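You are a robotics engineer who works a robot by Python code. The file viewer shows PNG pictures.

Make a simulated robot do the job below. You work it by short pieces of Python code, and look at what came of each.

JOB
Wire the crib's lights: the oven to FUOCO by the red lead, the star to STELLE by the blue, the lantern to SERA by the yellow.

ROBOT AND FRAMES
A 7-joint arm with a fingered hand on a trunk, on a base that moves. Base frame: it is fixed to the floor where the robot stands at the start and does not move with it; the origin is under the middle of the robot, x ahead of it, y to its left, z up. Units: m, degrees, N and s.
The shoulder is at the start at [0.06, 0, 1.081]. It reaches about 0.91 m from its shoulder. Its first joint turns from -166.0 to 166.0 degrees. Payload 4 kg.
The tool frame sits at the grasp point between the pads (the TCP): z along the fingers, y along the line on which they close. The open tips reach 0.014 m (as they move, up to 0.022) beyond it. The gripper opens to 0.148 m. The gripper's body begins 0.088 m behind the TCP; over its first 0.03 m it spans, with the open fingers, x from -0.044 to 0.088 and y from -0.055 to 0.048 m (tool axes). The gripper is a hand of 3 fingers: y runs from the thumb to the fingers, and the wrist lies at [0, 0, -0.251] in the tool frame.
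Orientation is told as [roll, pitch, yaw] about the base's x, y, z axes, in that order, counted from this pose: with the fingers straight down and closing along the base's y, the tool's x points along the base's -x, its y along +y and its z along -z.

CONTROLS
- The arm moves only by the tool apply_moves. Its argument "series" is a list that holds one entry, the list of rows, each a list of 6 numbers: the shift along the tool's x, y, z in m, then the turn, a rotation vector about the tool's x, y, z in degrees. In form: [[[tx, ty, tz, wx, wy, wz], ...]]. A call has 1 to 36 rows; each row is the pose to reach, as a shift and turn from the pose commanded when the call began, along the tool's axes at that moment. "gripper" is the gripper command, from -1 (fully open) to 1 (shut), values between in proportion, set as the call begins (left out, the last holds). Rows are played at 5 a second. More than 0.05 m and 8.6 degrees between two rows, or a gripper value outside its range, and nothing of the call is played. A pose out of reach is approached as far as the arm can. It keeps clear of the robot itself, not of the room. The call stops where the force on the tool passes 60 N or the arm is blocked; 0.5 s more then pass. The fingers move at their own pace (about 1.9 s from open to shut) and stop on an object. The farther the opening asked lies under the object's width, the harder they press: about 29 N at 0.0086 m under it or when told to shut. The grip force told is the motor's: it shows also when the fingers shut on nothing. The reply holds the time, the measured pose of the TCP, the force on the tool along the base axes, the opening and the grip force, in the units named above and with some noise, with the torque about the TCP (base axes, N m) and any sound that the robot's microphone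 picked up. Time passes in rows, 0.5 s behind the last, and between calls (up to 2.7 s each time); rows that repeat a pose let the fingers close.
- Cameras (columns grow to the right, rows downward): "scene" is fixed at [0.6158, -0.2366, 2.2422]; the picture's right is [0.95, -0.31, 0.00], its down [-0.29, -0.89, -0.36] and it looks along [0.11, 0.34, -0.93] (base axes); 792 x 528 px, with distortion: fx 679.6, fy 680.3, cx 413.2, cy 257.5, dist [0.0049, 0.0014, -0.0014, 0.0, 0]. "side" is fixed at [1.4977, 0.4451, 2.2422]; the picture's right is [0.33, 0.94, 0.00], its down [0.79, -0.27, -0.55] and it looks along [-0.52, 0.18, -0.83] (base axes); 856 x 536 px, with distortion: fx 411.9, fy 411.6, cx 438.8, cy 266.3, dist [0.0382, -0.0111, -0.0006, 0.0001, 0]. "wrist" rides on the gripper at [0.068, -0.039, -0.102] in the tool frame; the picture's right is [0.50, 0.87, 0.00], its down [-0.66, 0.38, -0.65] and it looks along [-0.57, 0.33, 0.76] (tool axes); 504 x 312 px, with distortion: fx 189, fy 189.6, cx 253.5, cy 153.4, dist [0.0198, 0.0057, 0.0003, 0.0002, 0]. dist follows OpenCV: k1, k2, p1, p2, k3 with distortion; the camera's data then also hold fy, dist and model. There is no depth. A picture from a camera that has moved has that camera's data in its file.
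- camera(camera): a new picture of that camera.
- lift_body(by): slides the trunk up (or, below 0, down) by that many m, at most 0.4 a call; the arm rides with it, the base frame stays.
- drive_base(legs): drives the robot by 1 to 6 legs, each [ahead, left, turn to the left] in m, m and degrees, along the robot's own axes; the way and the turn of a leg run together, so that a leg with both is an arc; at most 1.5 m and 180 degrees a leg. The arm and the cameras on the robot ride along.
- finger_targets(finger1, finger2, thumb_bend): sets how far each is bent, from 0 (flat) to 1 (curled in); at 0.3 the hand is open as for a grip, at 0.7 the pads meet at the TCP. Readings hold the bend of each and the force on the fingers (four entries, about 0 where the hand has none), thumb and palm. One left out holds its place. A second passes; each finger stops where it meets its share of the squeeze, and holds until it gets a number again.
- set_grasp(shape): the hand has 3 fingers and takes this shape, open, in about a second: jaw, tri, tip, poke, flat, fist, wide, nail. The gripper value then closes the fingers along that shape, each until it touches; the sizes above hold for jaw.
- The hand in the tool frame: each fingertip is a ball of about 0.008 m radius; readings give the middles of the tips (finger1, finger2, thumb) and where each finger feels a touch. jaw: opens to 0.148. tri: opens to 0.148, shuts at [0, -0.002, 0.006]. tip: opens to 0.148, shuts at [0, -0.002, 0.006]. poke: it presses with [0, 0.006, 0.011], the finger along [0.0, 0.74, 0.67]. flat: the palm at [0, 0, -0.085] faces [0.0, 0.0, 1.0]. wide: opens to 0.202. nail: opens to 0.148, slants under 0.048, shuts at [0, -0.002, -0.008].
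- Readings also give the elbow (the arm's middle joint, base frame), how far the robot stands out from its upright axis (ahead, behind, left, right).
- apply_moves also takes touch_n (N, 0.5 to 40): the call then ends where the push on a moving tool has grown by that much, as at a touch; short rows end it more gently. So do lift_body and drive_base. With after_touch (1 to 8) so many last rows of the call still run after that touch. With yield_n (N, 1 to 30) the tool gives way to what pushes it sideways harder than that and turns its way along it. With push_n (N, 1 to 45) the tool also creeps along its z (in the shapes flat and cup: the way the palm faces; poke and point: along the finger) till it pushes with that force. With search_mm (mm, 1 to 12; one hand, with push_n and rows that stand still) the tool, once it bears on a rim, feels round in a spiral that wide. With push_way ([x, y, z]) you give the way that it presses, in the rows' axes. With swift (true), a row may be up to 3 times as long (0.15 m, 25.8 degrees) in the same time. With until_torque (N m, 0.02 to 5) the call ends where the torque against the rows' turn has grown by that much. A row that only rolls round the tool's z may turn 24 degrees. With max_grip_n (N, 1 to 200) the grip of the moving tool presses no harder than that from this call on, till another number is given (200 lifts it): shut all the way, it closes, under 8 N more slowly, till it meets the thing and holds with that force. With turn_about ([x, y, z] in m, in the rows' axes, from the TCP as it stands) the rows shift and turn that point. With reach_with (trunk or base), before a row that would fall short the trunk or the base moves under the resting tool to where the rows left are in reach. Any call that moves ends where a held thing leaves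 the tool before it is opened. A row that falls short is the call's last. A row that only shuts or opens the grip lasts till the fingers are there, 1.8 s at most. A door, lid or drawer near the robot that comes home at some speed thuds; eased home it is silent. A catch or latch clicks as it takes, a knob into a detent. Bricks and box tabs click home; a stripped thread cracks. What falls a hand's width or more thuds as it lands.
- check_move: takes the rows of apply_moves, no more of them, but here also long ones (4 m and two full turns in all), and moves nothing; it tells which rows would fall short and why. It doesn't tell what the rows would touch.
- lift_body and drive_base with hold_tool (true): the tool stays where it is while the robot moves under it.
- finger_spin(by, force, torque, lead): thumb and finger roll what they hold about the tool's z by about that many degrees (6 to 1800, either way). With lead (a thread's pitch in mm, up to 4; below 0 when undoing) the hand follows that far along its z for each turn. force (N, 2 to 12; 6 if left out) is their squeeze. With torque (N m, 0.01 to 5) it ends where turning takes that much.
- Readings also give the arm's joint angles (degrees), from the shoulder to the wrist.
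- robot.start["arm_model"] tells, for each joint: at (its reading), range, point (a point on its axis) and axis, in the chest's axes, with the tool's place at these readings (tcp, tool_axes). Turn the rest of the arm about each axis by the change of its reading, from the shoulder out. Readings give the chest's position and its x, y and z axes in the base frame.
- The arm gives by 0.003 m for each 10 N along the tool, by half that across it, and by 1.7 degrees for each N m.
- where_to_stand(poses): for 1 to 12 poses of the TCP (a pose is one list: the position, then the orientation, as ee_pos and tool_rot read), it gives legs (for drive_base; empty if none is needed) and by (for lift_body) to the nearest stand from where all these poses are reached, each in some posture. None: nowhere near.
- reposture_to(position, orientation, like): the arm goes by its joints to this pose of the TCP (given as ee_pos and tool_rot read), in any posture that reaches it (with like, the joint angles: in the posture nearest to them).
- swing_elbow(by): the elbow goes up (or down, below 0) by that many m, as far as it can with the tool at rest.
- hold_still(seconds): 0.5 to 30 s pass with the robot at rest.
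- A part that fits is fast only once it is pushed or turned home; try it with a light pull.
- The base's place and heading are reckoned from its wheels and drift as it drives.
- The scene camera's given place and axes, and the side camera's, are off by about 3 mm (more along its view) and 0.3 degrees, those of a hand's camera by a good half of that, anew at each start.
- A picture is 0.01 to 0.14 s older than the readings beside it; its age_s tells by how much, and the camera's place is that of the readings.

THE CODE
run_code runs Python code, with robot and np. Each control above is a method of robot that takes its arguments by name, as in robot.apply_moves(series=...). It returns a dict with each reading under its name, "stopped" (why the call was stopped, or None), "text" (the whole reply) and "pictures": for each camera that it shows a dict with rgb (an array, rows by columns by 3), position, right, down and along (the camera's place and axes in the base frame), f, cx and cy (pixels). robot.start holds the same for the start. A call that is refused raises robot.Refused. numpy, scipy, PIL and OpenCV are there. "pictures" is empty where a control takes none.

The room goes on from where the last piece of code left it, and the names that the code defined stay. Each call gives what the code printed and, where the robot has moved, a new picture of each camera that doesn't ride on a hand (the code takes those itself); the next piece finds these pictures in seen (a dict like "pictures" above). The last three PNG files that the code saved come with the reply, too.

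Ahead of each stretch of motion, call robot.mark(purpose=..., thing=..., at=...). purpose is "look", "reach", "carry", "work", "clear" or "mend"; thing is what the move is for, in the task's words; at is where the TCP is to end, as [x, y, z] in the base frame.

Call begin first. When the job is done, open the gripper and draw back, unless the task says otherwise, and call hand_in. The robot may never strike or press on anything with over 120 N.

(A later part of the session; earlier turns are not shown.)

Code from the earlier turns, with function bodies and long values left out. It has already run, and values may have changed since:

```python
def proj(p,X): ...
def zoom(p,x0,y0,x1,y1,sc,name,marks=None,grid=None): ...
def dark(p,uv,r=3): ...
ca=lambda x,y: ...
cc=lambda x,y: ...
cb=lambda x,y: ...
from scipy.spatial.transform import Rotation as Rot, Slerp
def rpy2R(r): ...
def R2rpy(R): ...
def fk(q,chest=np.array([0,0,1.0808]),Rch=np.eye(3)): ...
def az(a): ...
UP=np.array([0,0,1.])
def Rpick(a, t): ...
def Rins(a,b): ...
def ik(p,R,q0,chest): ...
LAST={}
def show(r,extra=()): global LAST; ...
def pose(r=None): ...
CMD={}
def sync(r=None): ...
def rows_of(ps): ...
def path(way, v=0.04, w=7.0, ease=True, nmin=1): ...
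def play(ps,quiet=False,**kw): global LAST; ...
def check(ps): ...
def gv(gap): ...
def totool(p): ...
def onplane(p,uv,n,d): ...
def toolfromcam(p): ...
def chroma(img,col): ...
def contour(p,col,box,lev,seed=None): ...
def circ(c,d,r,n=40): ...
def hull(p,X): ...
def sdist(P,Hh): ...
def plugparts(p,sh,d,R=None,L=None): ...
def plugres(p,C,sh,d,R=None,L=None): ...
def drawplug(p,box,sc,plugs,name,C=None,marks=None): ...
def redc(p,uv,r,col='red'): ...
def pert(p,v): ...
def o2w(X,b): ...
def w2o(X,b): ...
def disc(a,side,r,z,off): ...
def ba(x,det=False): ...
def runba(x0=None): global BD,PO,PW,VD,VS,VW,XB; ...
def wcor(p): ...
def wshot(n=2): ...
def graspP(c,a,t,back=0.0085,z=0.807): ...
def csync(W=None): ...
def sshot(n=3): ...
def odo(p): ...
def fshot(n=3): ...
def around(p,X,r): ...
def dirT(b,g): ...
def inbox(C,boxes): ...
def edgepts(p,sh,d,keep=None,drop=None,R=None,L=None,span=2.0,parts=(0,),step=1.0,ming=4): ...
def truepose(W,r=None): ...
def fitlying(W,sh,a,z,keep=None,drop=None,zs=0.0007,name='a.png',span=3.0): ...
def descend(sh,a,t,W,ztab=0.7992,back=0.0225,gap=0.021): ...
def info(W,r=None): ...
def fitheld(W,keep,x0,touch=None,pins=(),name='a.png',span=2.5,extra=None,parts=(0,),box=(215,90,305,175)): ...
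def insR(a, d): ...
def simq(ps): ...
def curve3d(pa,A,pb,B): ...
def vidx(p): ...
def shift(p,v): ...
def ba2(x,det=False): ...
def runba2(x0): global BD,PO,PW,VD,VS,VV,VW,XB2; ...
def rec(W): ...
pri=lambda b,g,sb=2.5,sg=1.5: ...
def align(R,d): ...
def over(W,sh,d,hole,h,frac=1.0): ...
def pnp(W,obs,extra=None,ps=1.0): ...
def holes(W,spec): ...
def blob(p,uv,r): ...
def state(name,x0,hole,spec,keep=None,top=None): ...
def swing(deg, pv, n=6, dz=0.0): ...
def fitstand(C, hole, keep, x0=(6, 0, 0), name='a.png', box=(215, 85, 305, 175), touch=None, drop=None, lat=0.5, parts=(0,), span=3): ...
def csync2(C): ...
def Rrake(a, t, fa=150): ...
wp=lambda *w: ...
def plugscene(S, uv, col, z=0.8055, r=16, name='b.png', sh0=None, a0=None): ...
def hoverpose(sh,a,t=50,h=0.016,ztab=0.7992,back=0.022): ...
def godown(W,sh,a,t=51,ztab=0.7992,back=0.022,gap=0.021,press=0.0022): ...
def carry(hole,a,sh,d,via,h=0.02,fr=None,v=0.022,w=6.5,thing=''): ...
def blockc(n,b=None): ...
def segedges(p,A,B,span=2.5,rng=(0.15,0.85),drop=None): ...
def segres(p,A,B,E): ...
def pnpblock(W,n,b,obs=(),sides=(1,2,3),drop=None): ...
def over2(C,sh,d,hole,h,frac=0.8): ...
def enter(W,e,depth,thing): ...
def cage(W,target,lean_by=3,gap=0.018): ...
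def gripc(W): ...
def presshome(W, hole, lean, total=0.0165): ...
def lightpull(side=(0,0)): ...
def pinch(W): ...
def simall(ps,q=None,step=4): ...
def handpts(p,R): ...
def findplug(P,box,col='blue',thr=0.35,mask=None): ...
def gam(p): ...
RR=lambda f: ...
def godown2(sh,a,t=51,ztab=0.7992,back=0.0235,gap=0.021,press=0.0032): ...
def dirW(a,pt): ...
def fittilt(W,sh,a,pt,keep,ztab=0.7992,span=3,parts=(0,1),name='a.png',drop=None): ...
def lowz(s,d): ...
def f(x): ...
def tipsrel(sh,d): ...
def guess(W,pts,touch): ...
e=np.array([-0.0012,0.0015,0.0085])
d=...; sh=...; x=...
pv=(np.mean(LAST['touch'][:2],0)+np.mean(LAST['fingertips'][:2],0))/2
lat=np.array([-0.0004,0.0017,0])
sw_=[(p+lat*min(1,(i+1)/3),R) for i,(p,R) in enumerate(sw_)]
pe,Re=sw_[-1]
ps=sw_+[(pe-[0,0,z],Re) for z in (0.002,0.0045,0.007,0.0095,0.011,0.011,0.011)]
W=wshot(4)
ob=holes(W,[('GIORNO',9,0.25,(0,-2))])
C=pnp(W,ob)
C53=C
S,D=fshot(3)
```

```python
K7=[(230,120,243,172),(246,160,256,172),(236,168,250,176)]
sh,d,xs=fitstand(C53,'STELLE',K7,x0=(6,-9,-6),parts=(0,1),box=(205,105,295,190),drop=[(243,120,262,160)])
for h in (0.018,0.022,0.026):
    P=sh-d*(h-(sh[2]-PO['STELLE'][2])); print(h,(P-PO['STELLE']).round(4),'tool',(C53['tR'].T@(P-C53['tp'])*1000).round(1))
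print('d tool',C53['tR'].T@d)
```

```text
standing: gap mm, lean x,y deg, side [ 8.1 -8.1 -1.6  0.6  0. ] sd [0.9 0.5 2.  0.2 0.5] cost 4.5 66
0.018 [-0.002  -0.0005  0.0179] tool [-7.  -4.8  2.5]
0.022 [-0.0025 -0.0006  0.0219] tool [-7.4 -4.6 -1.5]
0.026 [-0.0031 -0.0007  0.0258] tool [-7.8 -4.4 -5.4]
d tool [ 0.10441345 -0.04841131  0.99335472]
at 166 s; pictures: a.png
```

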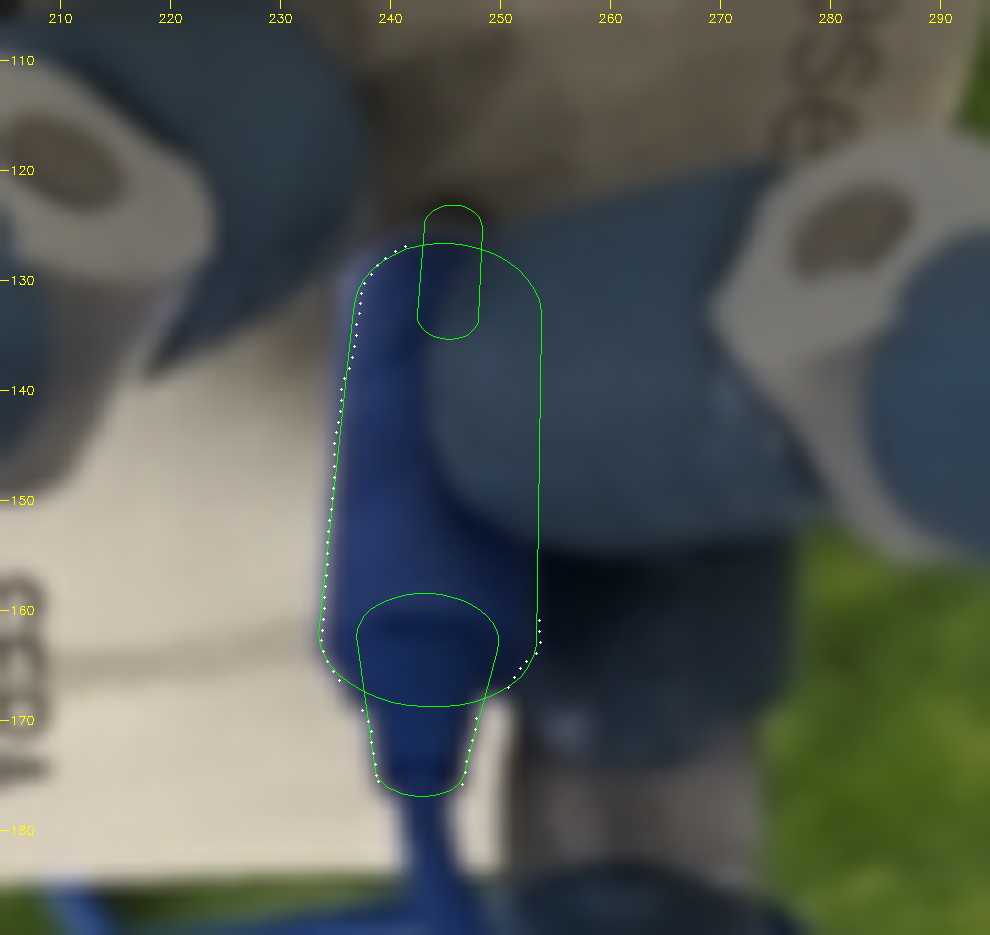

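```python
csync2(C53); G=np.array([0,-0.003,0.005]); G0=CMD['p']+CMD['R']@G
Ru=Rins(160,1); sl=Slerp([0,1],Rot.from_matrix([CMD['R'],Ru]))
ex,ey=az(70),az(340)
Gf=PO['STELLE']+[0,0,0.0218]; dG=Gf-G0; print('to go',(dG@ex*1000).round(1),(dG@ey*1000).round(1),(dG[2]*1000).round(1))
def gp(xx,yy,zz,f): R=sl(f).as_matrix(); return (G0+ex*xx+ey*yy+UP*zz-R@G,R)
X,Y,Z=dG@ex,dG@ey,dG[2]
robot.mark(purpose='mend',thing='blue plug in STELLE: grip with three fingers',at=[float(v) for v in Gf-Ru@G])
r=play([gp(0,0.0025,0.35*Z,0.3)])
r=play([gp(0.08*X,0.003,0.5*Z,0.5),gp(0.4*X,0.003,0.7*Z,0.75),gp(0.75*X,0.002+Y/3,0.9*Z,1),gp(X,0.0008+Y,Z,1),gp(X,Y,Z,1)],gripper=gv(0.021))
W=wshot(3); W54=W
ob=holes(W,[('GIORNO',9,0.25,(0,0))]); C=pnp(W,ob); C54=C; info(C)
zoom(gam(W),170,80,330,240,6,'b.png',marks=[proj(C,PO[n])[0] for n in ['STELLE','GIORNO','SERA']]+[proj(C,PO['STELLE']+[0,0,z])[0] for z in (0.006,0.033)],grid=10)
```

```text
to go -5.8 -0.5 6.3
stopped: None | clock: 166.1 | ee_pos: [0.8127, 0.1306, 0.8672] | tool_rot: [7.2, -1.4, -109.7] | wrist_force: [2.3, 1.8, 0.2] | moment: [-0.01, -0.01, -0.02] | finger_gap: 0.0087 | finger_force: 0.1 | bend: [0.76, 0.72, 0.63] | finger forces: [0.0, 0.0, 0.1, 0.1, 0.0, 0.0] | fingertips: [[0.0025, -0.0008, -0.004], [-0.0032, 0.0068, -0.0001], [0.0003, -0.0226, 0.0064]] | joint angles: [-24.9, 40.2, -29.3, 100.7, 23.4, 38.7, 4.6]
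  + joints allow a turn about the tool's z of [200.0, -240.0]
stopped: None | clock: 167.7 | ee_pos: [0.806, 0.1249, 0.8713] | tool_rot: [1.2, 0.0, -110.0] | wrist_force: [-0.4, 0.3, -0.5] | moment: [-0.04, 0.0, 0.0] | finger_gap: 0.0223 | finger_force: 0.1 | bend: [0.65, 0.63, 0.64] | finger forces: [0.0, 0.1, 0.1, 0.0, 0.0, 0.0] | fingertips: [[0.0164, 0.0091, 0.0055], [-0.0181, 0.0102, 0.0055], [-0.0002, -0.0181, 0.0058]] | joint angles: [-20.5, 41.6, -27.6, 95.9, 24.1, 47.4, 2.8]
  + joints allow a turn about the tool's z of [200.0, -230.0]
pnp [ 1.07  1.14 -0.12  0.03 -0.02  0.01] sd [0.27 0.31 0.98] cost 1.3
cam tool [0.8076 0.1252 0.8702] [ 1.1100e+00 -2.0000e-02 -1.1008e+02] tips [[0.8219, 0.1374, 0.8648], [0.8111, 0.1047, 0.8649], [0.7907, 0.1312, 0.864]]
at 168 s; pictures: scene, side, b.png
```

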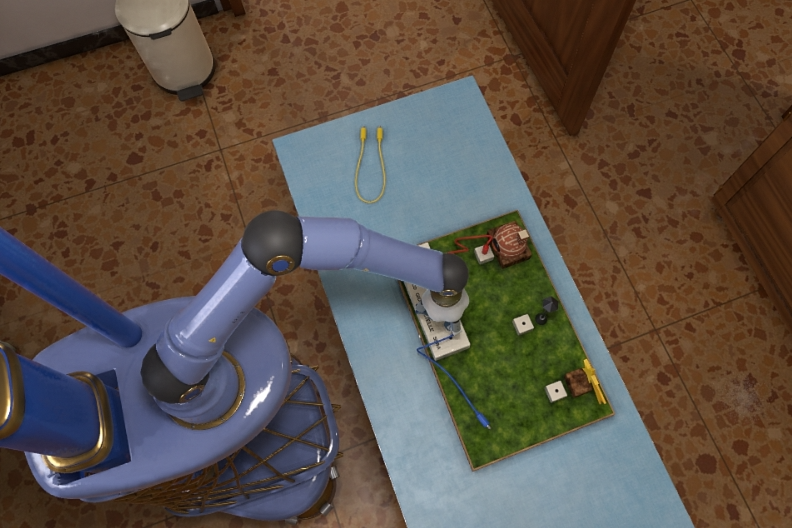

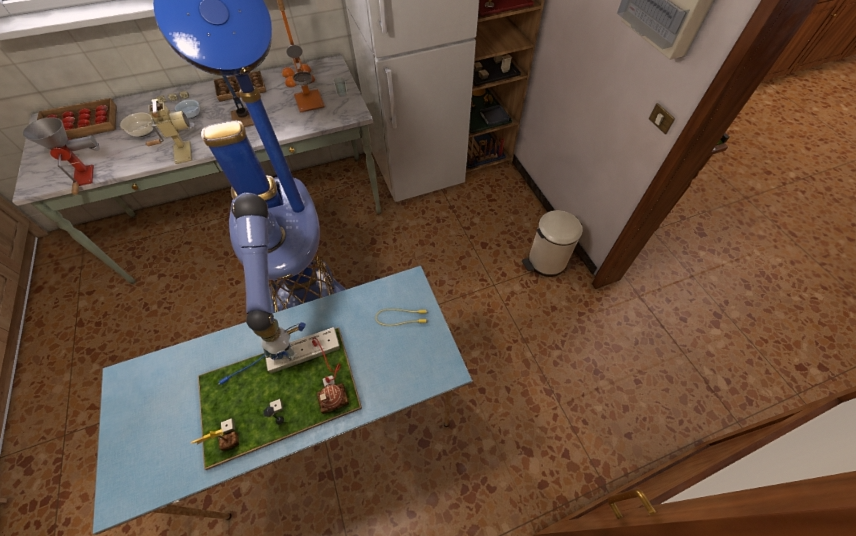

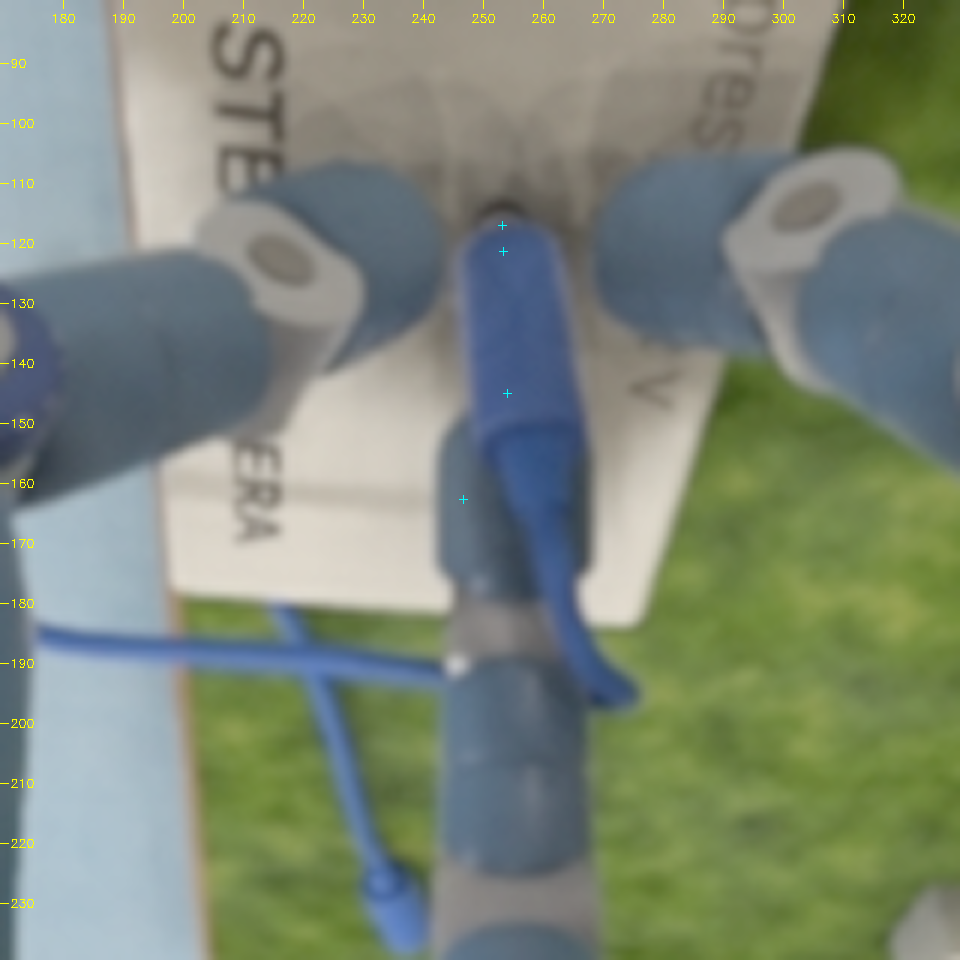

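```python
K8=[(240,110,270,148),(262,148,272,158)]
sh,d,xs=fitstand(C54,'STELLE',K8,x0=(6,6,-8),parts=(0,),box=(210,100,300,180),drop=[(249,110,258,118)])
for h in (0.020,):
    P=sh-d*(h-(sh[2]-PO['STELLE'][2])); print(h,(P-PO['STELLE']).round(4),'tool',(C54['tR'].T@(P-C54['tp'])*1000).round(1))
print('d tool',C54['tR'].T@d)
```

```text
standing: gap mm, lean x,y deg, side [  4.7   6.8 -18.3   1.   -0.2] sd [0.9 1.7 5.  0.3 0.6] cost 14.5 69
0.02 [ 0.0033 -0.0064  0.0192] tool [-2.9  2.4  5.9]
d tool [ 0.24528769 -0.22716254  0.94245754]
at 168 s; pictures: a.png
```

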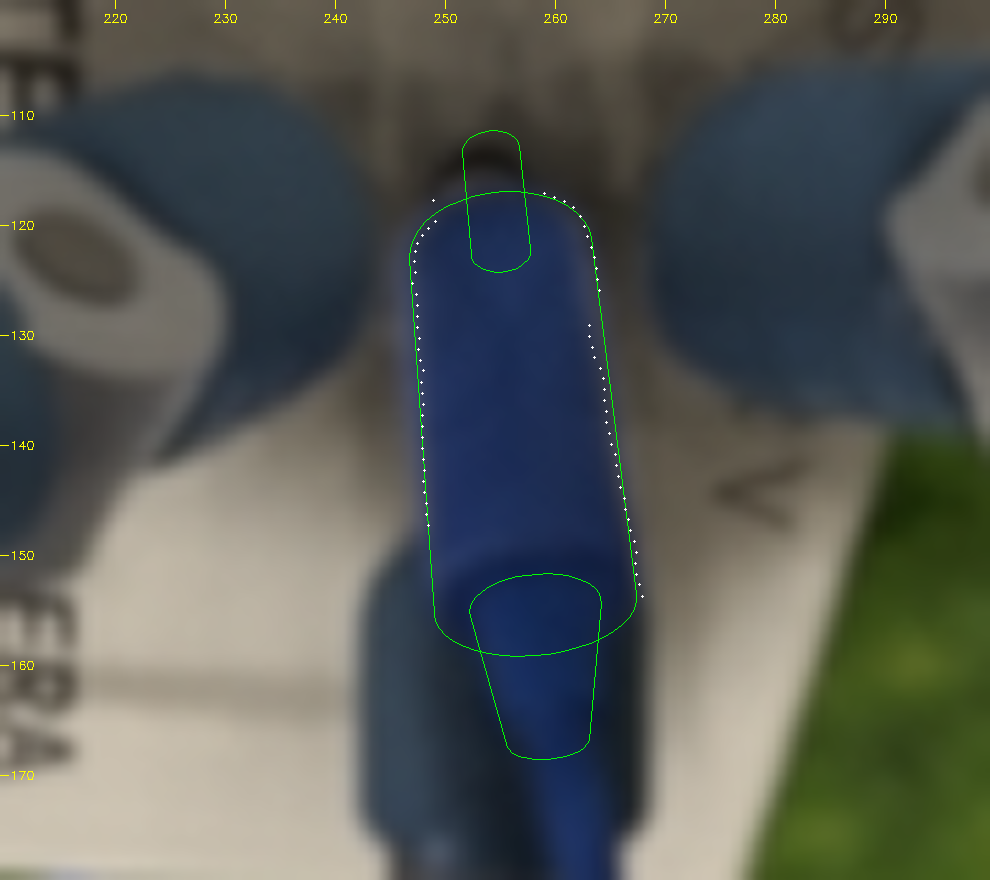

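```python
csync2(C54)
r=play([(CMD['p'],CMD['R'])],gripper=1)
W=wshot(3); W55=W
ob=holes(W,[('GIORNO',9,0.25,(0,0))]); C=pnp(W,ob); C55=C; info(C)
print('grip centre',(gripc(C)-PO['STELLE']).round(4))
zoom(gam(W),170,80,330,240,6,'b.png',marks=[proj(C,PO[n])[0] for n in ['STELLE','GIORNO','SERA']]+[proj(C,PO['STELLE']+[0,0,z])[0] for z in (0.006,0.033)],grid=10)
```

```text
stopped: None | clock: 172.0 | ee_pos: [0.806, 0.1252, 0.8711] | tool_rot: [1.1, 0.1, -110.0] | wrist_force: [-0.7, -0.2, -0.3] | moment: [0.05, 0.01, 0.0] | finger_gap: 0.0082 | finger_force: 20.3 | bend: [0.69, 0.68, 0.67] | finger forces: [17.0, 17.1, 0.0, 0.0, 17.8, 0.0] | fingertips: [[0.0089, 0.0046, 0.0053], [-0.0099, 0.006, 0.0063], [-0.0002, -0.0112, 0.0058]] | joint angles: [-20.5, 41.6, -27.6, 95.9, 24.1, 47.4, 2.7]
  + mean force [-0.04, 0.2, 0.48]
  + touch [[0.0049, 0.0024, 0.0065], [-0.0059, 0.0029, 0.005], [0.0003, -0.0059, 0.0055]]
  + joints allow a turn about the tool's z of [200.0, -230.0]
pnp [ 1.14  1.09 -0.11  0.02 -0.02  0.01] sd [0.27 0.31 0.98] cost 1.3
cam tool [0.8077 0.1255 0.8699] [   1.09    0.   -110.07] tips [[0.8152, 0.1322, 0.8647], [0.8101, 0.1141, 0.8638], [0.7972, 0.1291, 0.8639]]
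touch world [[0.8118, 0.1292, 0.8635], [0.8085, 0.1189, 0.865], [0.8024, 0.1278, 0.8643]]
grip centre [ 0.0018 -0.003   0.0191]
at 172 s; pictures: scene, side, b.png
```

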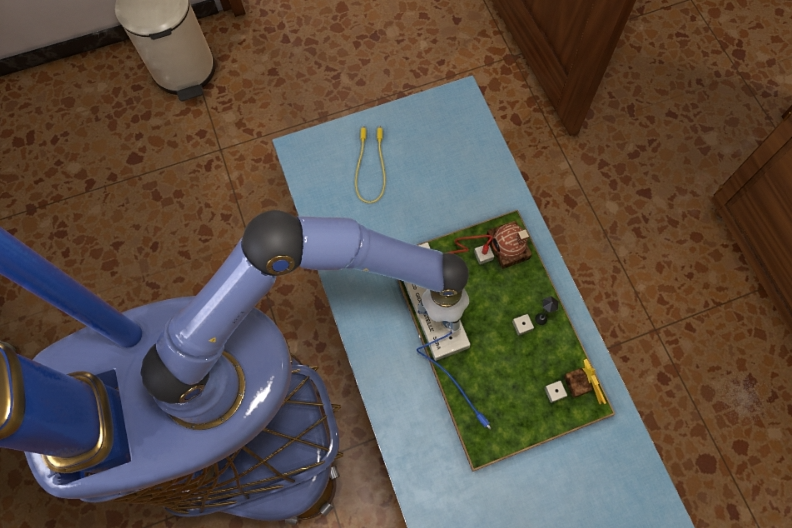

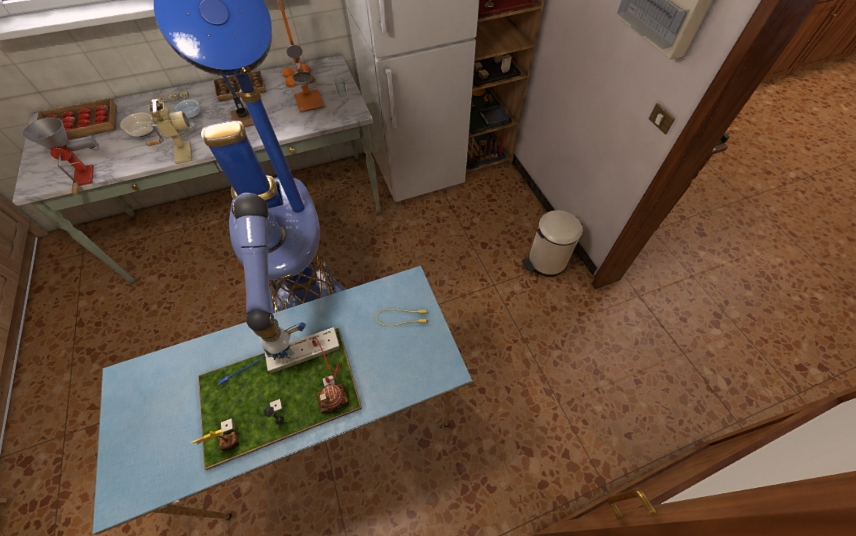

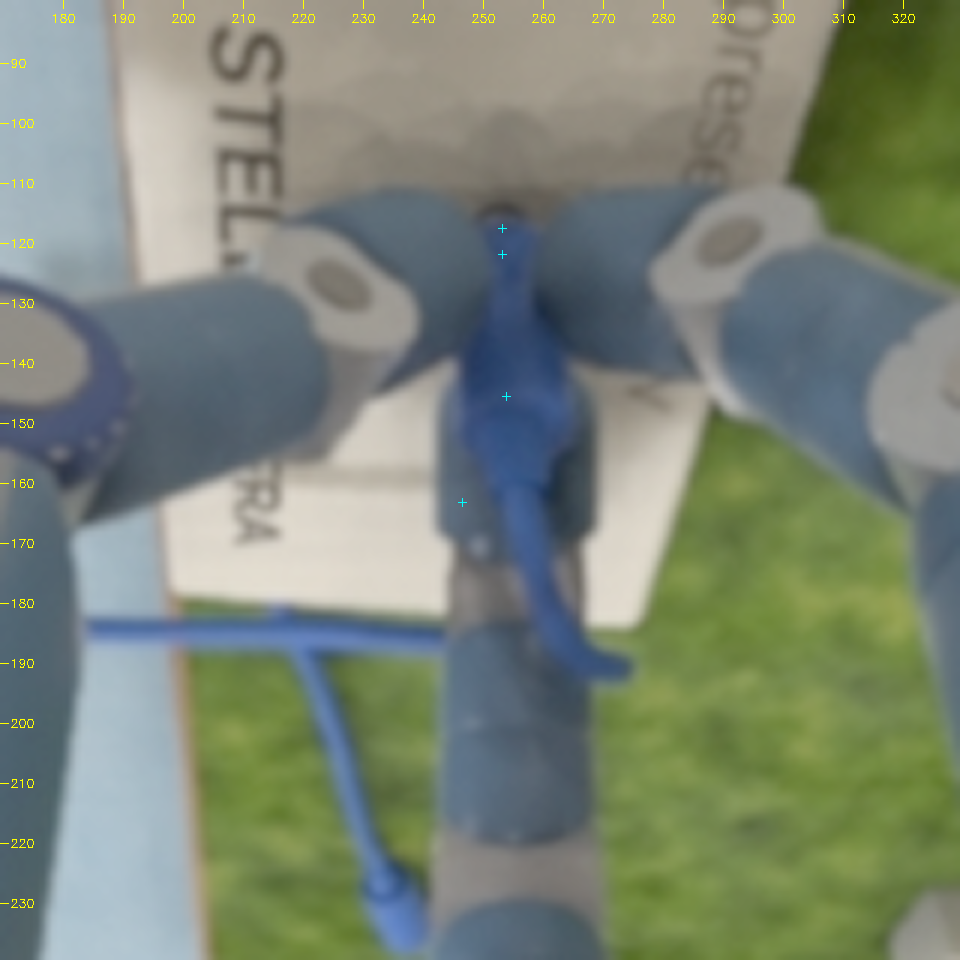

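```python
robot.mark(purpose='work',thing='blue plug: press home in STELLE',at=[float(v) for v in PO['STELLE']+[0,0,0.018]])
r=presshome(C55,'STELLE',(4.3,-7.0))
W=wshot(2); W56=W; info(W)
zoom(gam(W),170,60,330,220,6,'b.png',marks=[proj(W,PO[n])[0] for n in ['STELLE','GIORNO','SERA']],grid=10)
print(r['text'][:600])
```

```text
stopped: None | clock: 174.3 | ee_pos: [0.8052, 0.1288, 0.864] | tool_rot: [7.7, -5.0, -110.4] | wrist_force: [-0.5, 3.0, 20.2] | moment: [0.0, 0.03, 0.0] | finger_gap: 0.0087 | finger_force: 29.5 | bend: [0.69, 0.68, 0.67] | finger forces: [31.4, 29.6, 0.0, 0.0, 33.2, 0.0] | fingertips: [[0.0086, 0.0061, 0.0054], [-0.0097, 0.0067, 0.006], [-0.0001, -0.0107, 0.0055]] | joint angles: [-28.1, 41.5, -31.5, 100.8, 20.3, 38.9, 9.0]
  + mean force [-0.95, 2.39, 20.02]
  + touch [[0.0048, 0.0042, 0.0052], [-0.0061, 0.0047, 0.0052], [-0.0004, -0.0059, 0.0054]]
  + joints allow a turn about the tool's z of [190.0, -240.0]
  + heard snap
cam tool [0.8033 0.1305 0.8614] [   7.64   -4.96 -110.35] tips [[0.8124, 0.1358, 0.8561], [0.8067, 0.1184, 0.8572], [0.7938, 0.1333, 0.8546]]
touch world [[0.8093, 0.1329, 0.8564], [0.806, 0.1225, 0.8574], [0.7981, 0.1314, 0.8553]]
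clock: 174.3
ee_pos: [0.8052, 0.1288, 0.864]
tool_rot: [7.7, -5.0, -110.4]
wrist_force: [-0.5, 3.0, 20.2]
mean force: [-0.95, 2.39, 20.02]
moment: [0.0, 0.03, 0.0]
finger_gap: 0.0087
finger_force: 29.5
shape: jaw
bend: [0.69, 0.68, 0.67]
finger forces: [31.4, 29.6, 0.0, 0.0, 33.2, 0.0]
fingertips: [[0.0086, 0.0061, 0.0054], [-0.0097, 0.0067, 0.006], [-0.0001, -0.0107, 0.0055]]
touch: [[0.0048, 0.0042, 0.0052], [-0.0061, 0.0047, 0.0052], [-0.0004, -0.0059, 0.0054]]
joint angles: [-28.1, 41.5, -31.5, 100.8, 20.3, 38.9, 9.0]
elbow: [0.5331, 0.2207, 1.3127]
joints allow a turn about the tool's z o
at 174 s; pictures: scene, side, b.png
```

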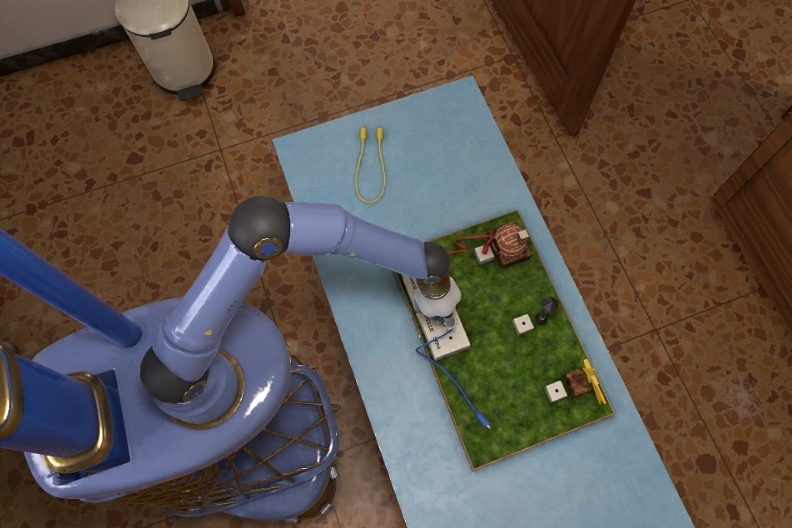

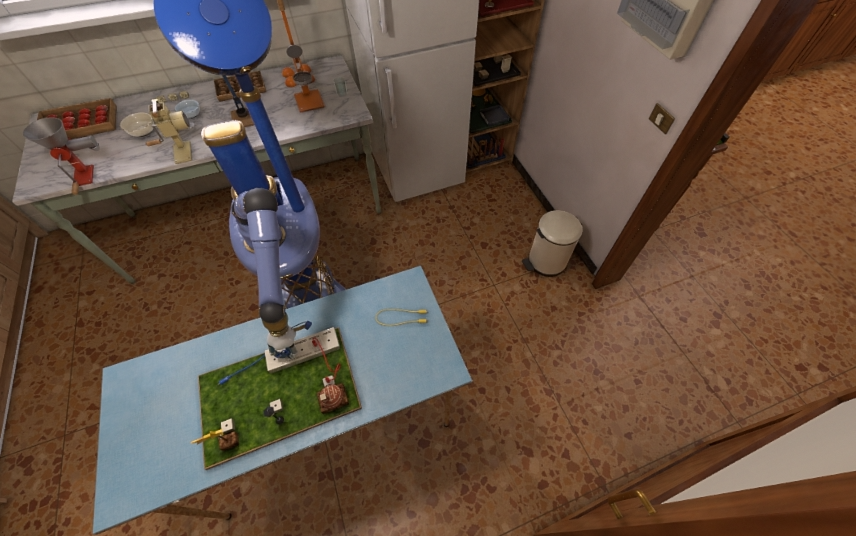

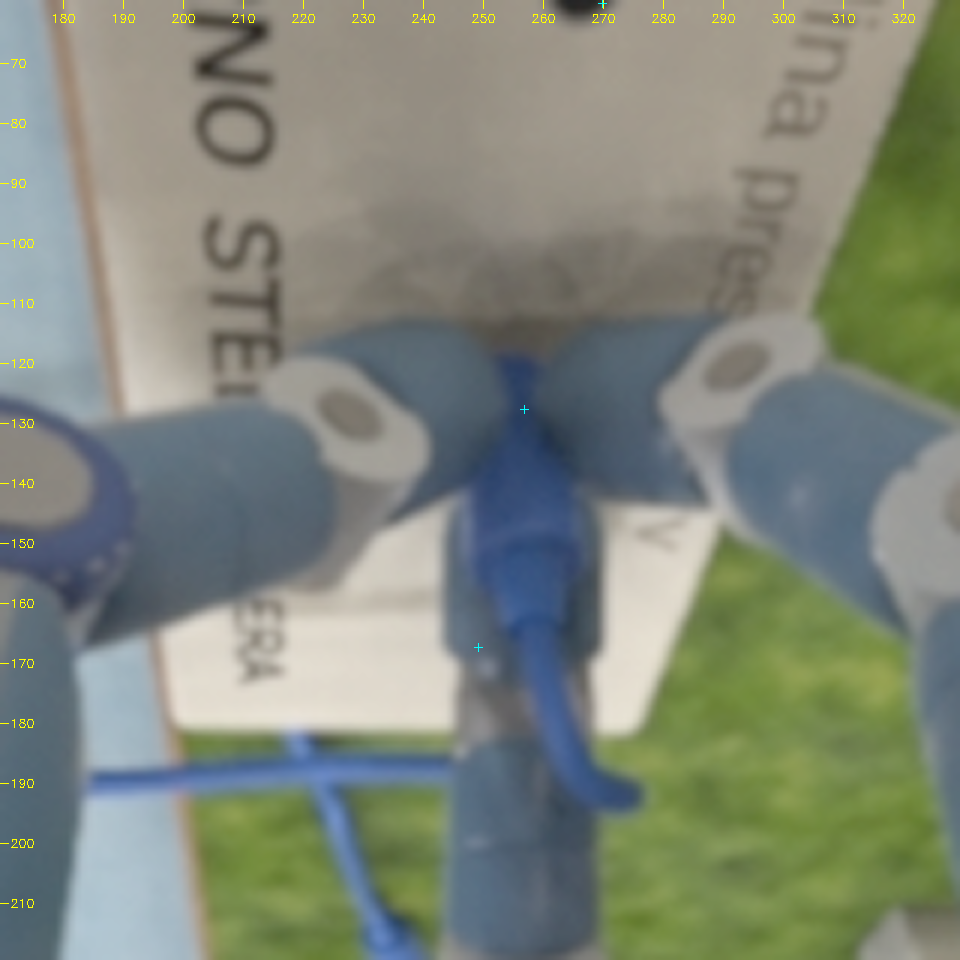

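```python
def lightpull(k=0.00049,N=4.0):
    f=np.array(LAST.get('mean force',LAST['wrist_force'])); up=(f[2]+N)*k; p0=CMD['p'].copy(); s=np.r_[f[:2]*0.00025,0]
    return play([(p0+s*u+[0,0,up*u],CMD['R']) for u in (0.35,0.7,0.92,1,1,1)])
r=lightpull()
W=wshot(2); info(W)
S,D=fshot(3)
s2,a2=plugscene(S,(481,420),'blue',z=0.8165,a0=-60,r=13)
zoom(S,400,290,560,470,5,'a.png',grid=20)
```

```text
stopped: None | clock: 176.2 | ee_pos: [0.8072, 0.1293, 0.8655] | tool_rot: [7.2, -5.1, -110.4] | wrist_force: [-0.5, -0.6, 0.0] | moment: [0.01, 0.04, -0.01] | finger_gap: 0.0073 | finger_force: 20.3 | bend: [0.69, 0.68, 0.67] | finger forces: [18.2, 18.7, 0.1, 0.0, 19.7, 0.0] | fingertips: [[0.0087, 0.0052, 0.0057], [-0.0099, 0.0061, 0.0058], [-0.0001, -0.0117, 0.0061]] | joint angles: [-28.1, 41.2, -31.7, 100.6, 20.0, 39.8, 9.1]
  + mean force [0.33, 0.62, -0.08]
  + touch [[0.0061, 0.0015, 0.0061], [-0.0066, 0.0027, 0.005], [0.0001, -0.007, 0.0061]]
  + joints allow a turn about the tool's z of [190.0, -240.0]
cam tool [0.8053 0.1292 0.8653] [   7.15   -5.01 -110.35] tips [[0.8136, 0.1349, 0.8596], [0.808, 0.1172, 0.8612], [0.7948, 0.1323, 0.8579]]
touch world [[0.8093, 0.1337, 0.859], [0.8059, 0.1215, 0.8613], [0.7993, 0.1309, 0.8584]]
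plug shoulder [ 0.8234 -0.1098  0.8165] azimuth -69.8
at 176 s; pictures: scene, side, b.png, a.png
```

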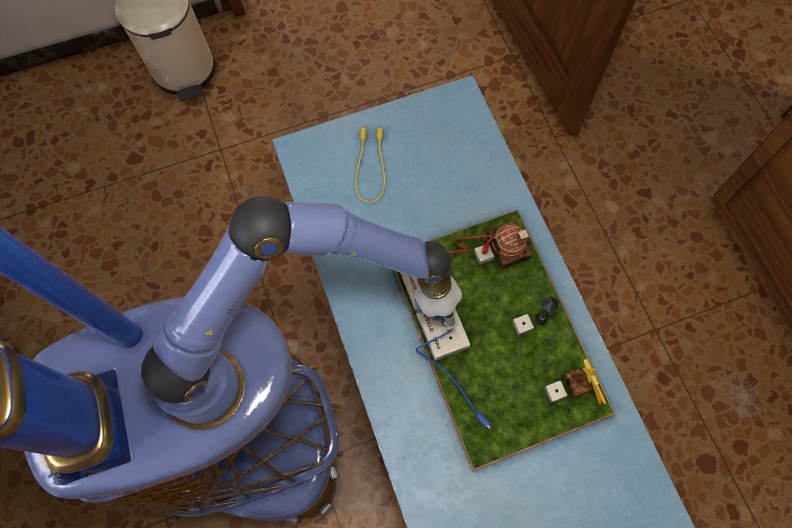

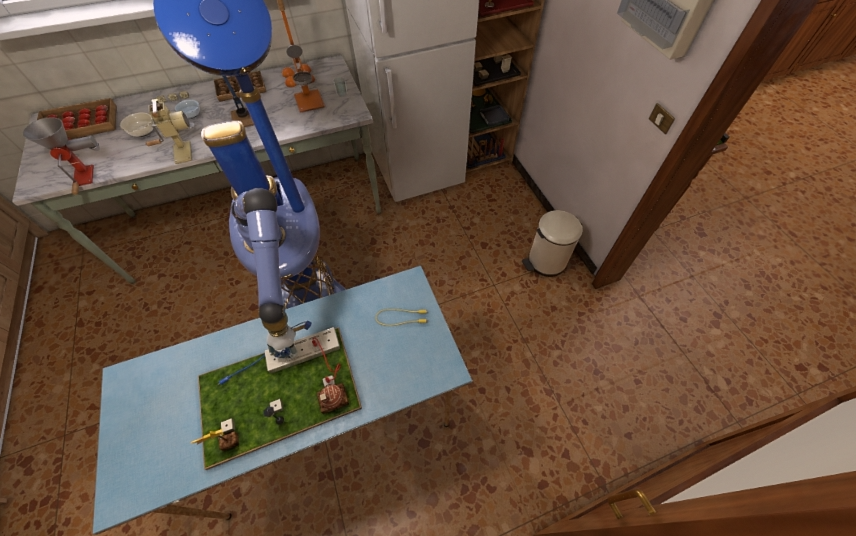

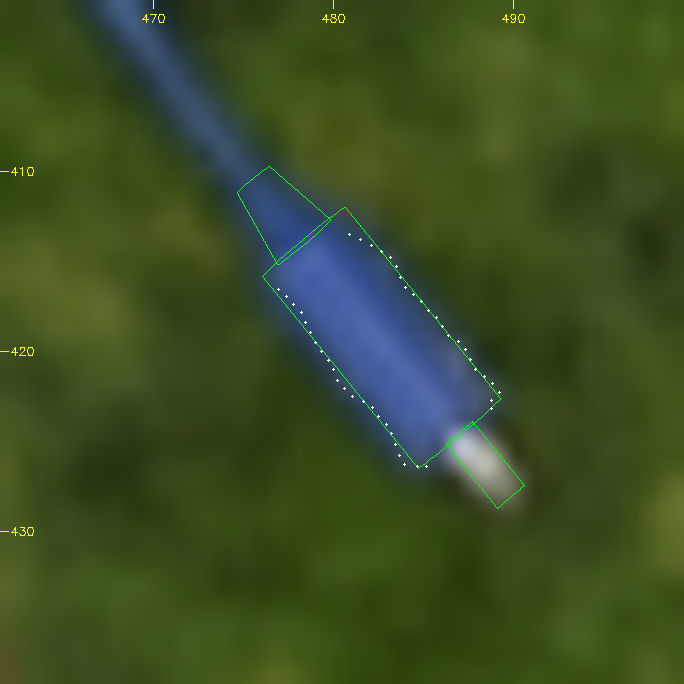

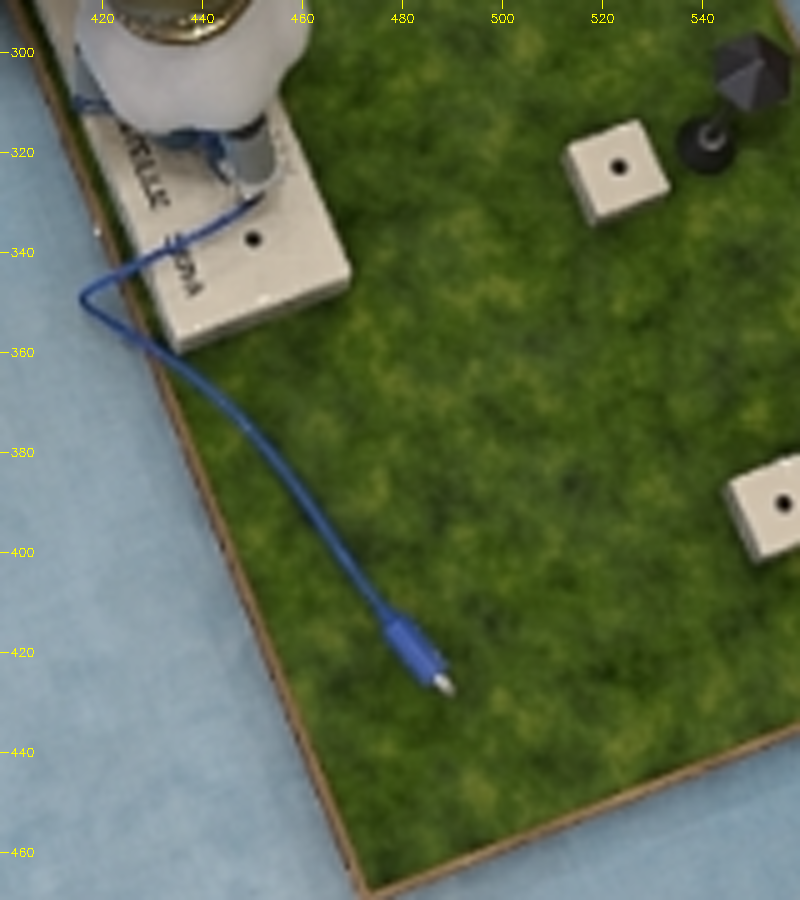

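```python
p0=CMD['p'].copy()
r=play([(p0+[0,0,z],CMD['R']) for z in (0.0015,0.0025,0.0025,0.0025)])
W=wshot(3); W57=W; ob=holes(W,[('GIORNO',9,0.25,(0,0))]); C=pnp(W,ob); info(C)
zoom(gam(W),170,50,330,210,6,'b.png',marks=[proj(C,PO[n])[0] for n in ['STELLE','GIORNO','SERA']],grid=10)
```

```text
stopped: None | clock: 177.0 | ee_pos: [0.8051, 0.1283, 0.8679] | tool_rot: [7.3, -5.1, -110.4] | wrist_force: [0.7, -0.8, -3.0] | moment: [-0.01, -0.01, 0.03] | finger_gap: 0.0073 | finger_force: 29.3 | bend: [0.69, 0.68, 0.67] | finger forces: [24.0, 25.1, 0.0, 0.0, 25.6, 0.0] | fingertips: [[0.0087, 0.0052, 0.0057], [-0.0079, 0.006, 0.0058], [-0.0001, -0.0117, 0.0061]] | joint angles: [-28.2, 40.9, -31.8, 100.7, 19.8, 39.9, 9.2]
  + mean force [0.21, -0.27, -3.12]
  + touch [[0.0055, 0.0035, 0.0061], [-0.0056, 0.0029, 0.0046], [-0.0004, -0.0069, 0.0063]]
  + joints allow a turn about the tool's z of [190.0, -240.0]
pnp [ 0.66  0.05  0.11  0.   -0.01  0.  ] sd [0.29 0.4  0.93] cost 0.2
cam tool [0.8055 0.1291 0.867 ] [   7.21   -5.06 -110.37] tips [[0.8139, 0.1347, 0.8612], [0.8089, 0.119, 0.8627], [0.7951, 0.1321, 0.8595]]
touch world [[0.8113, 0.1323, 0.8609], [0.8067, 0.1223, 0.8633], [0.7995, 0.1302, 0.8599]]
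at 177 s; pictures: scene, side, b.png
```

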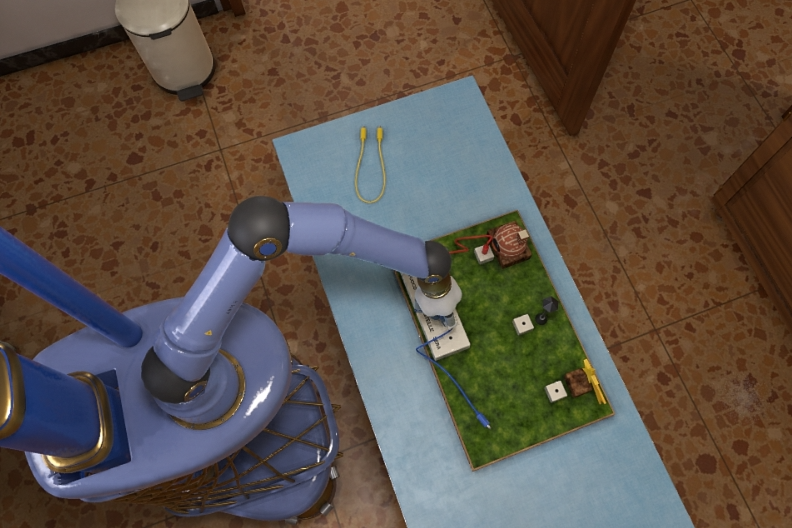

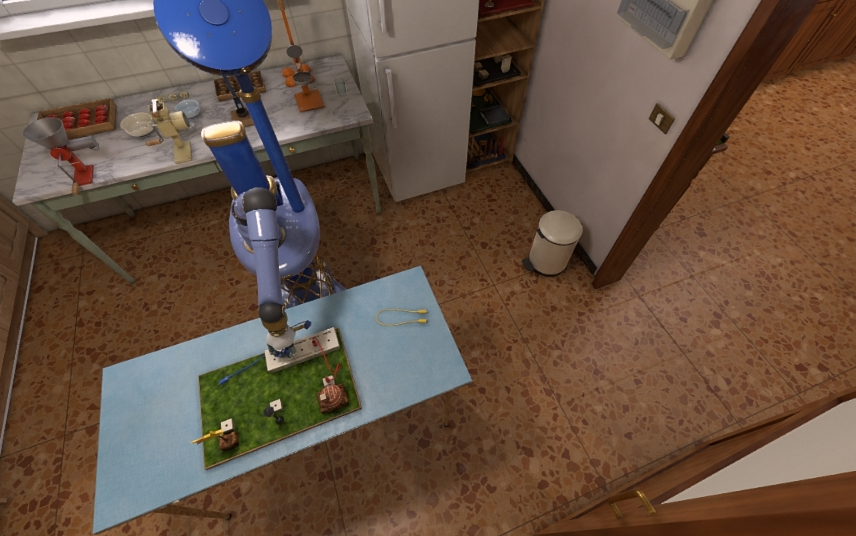

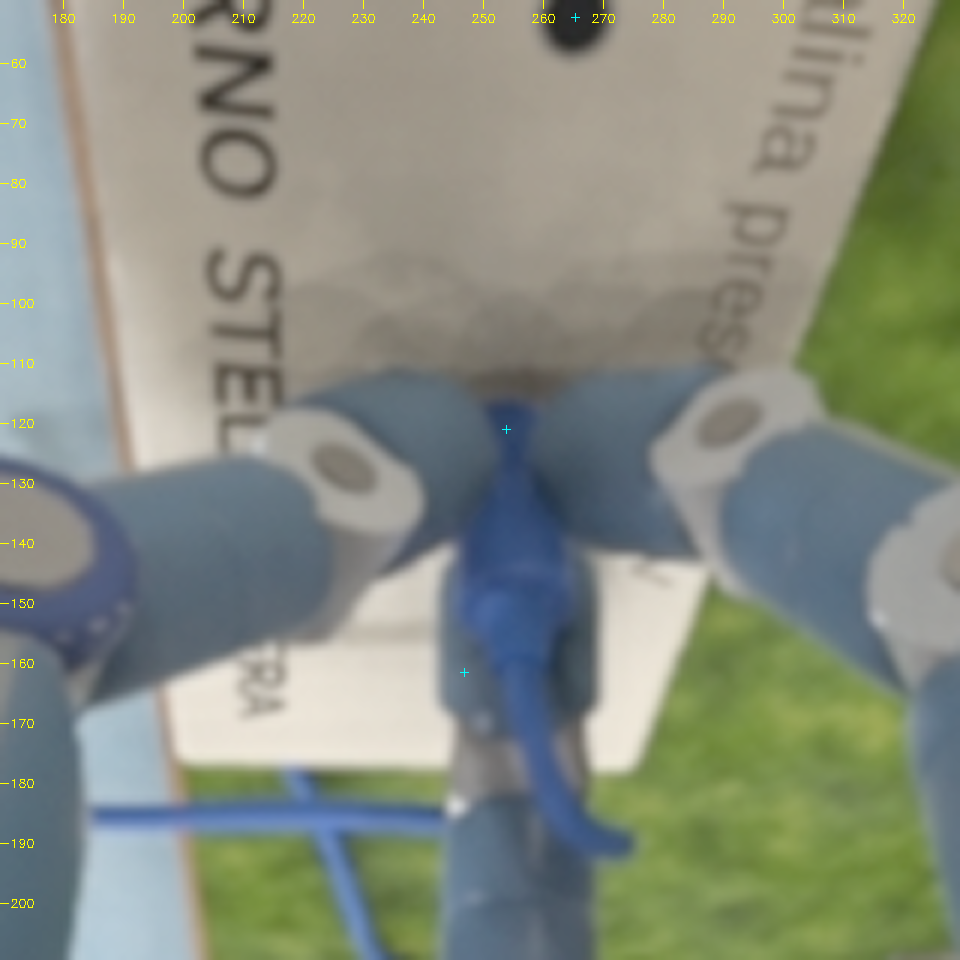

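```python
p0,Rn=CMD['p'].copy(),CMD['R'].copy()
top=np.array([0.80,0.115,0.965])
robot.mark(purpose='clear',thing='blue plug in STELLE',at=[float(v) for v in top])
r=play([(p0-[0,0,0.002],Rn),(p0-[0,0,0.002],Rn),(p0+[0,0,0.006],Rn),(p0+[-0.001,0,0.022],Rn),(p0+[-0.003,-0.001,0.046],Rn),(p0+[-0.005,-0.005,0.074],Rins(163,6)),(top,Rins(170,3))],gripper=gv(0.028))
S,D=fshot(3); S,D=fshot(3)
zoom(S,390,250,560,470,4,'a.png',grid=20)
zoom(D,190,300,350,420,6,'c.png',grid=20)
s2,a2=plugscene(S,(481,420),'blue',z=0.8165,a0=-60,r=13)
```

```text
stopped: None | clock: 179.5 | ee_pos: [0.8011, 0.1146, 0.9657] | tool_rot: [3.0, -0.2, -100.1] | wrist_force: [0.4, -0.2, -0.3] | moment: [-0.03, -0.02, 0.04] | finger_gap: 0.0275 | finger_force: 0.1 | bend: [0.63, 0.63, 0.63] | finger forces: [0.0, 0.1, 0.0, 0.1, 0.0, 0.0] | fingertips: [[0.0198, 0.0109, 0.006], [-0.0197, 0.0105, 0.006], [-0.0002, -0.0215, 0.0067]] | joint angles: [-21.7, 30.5, -29.9, 95.4, 17.2, 55.8, -3.6]
  + joints allow a turn about the tool's z of [210.0, -230.0]
plug shoulder [ 0.8236 -0.1086  0.8165] azimuth -67.1
at 180 s; pictures: scene, side, a.png, c.png, b.png
```

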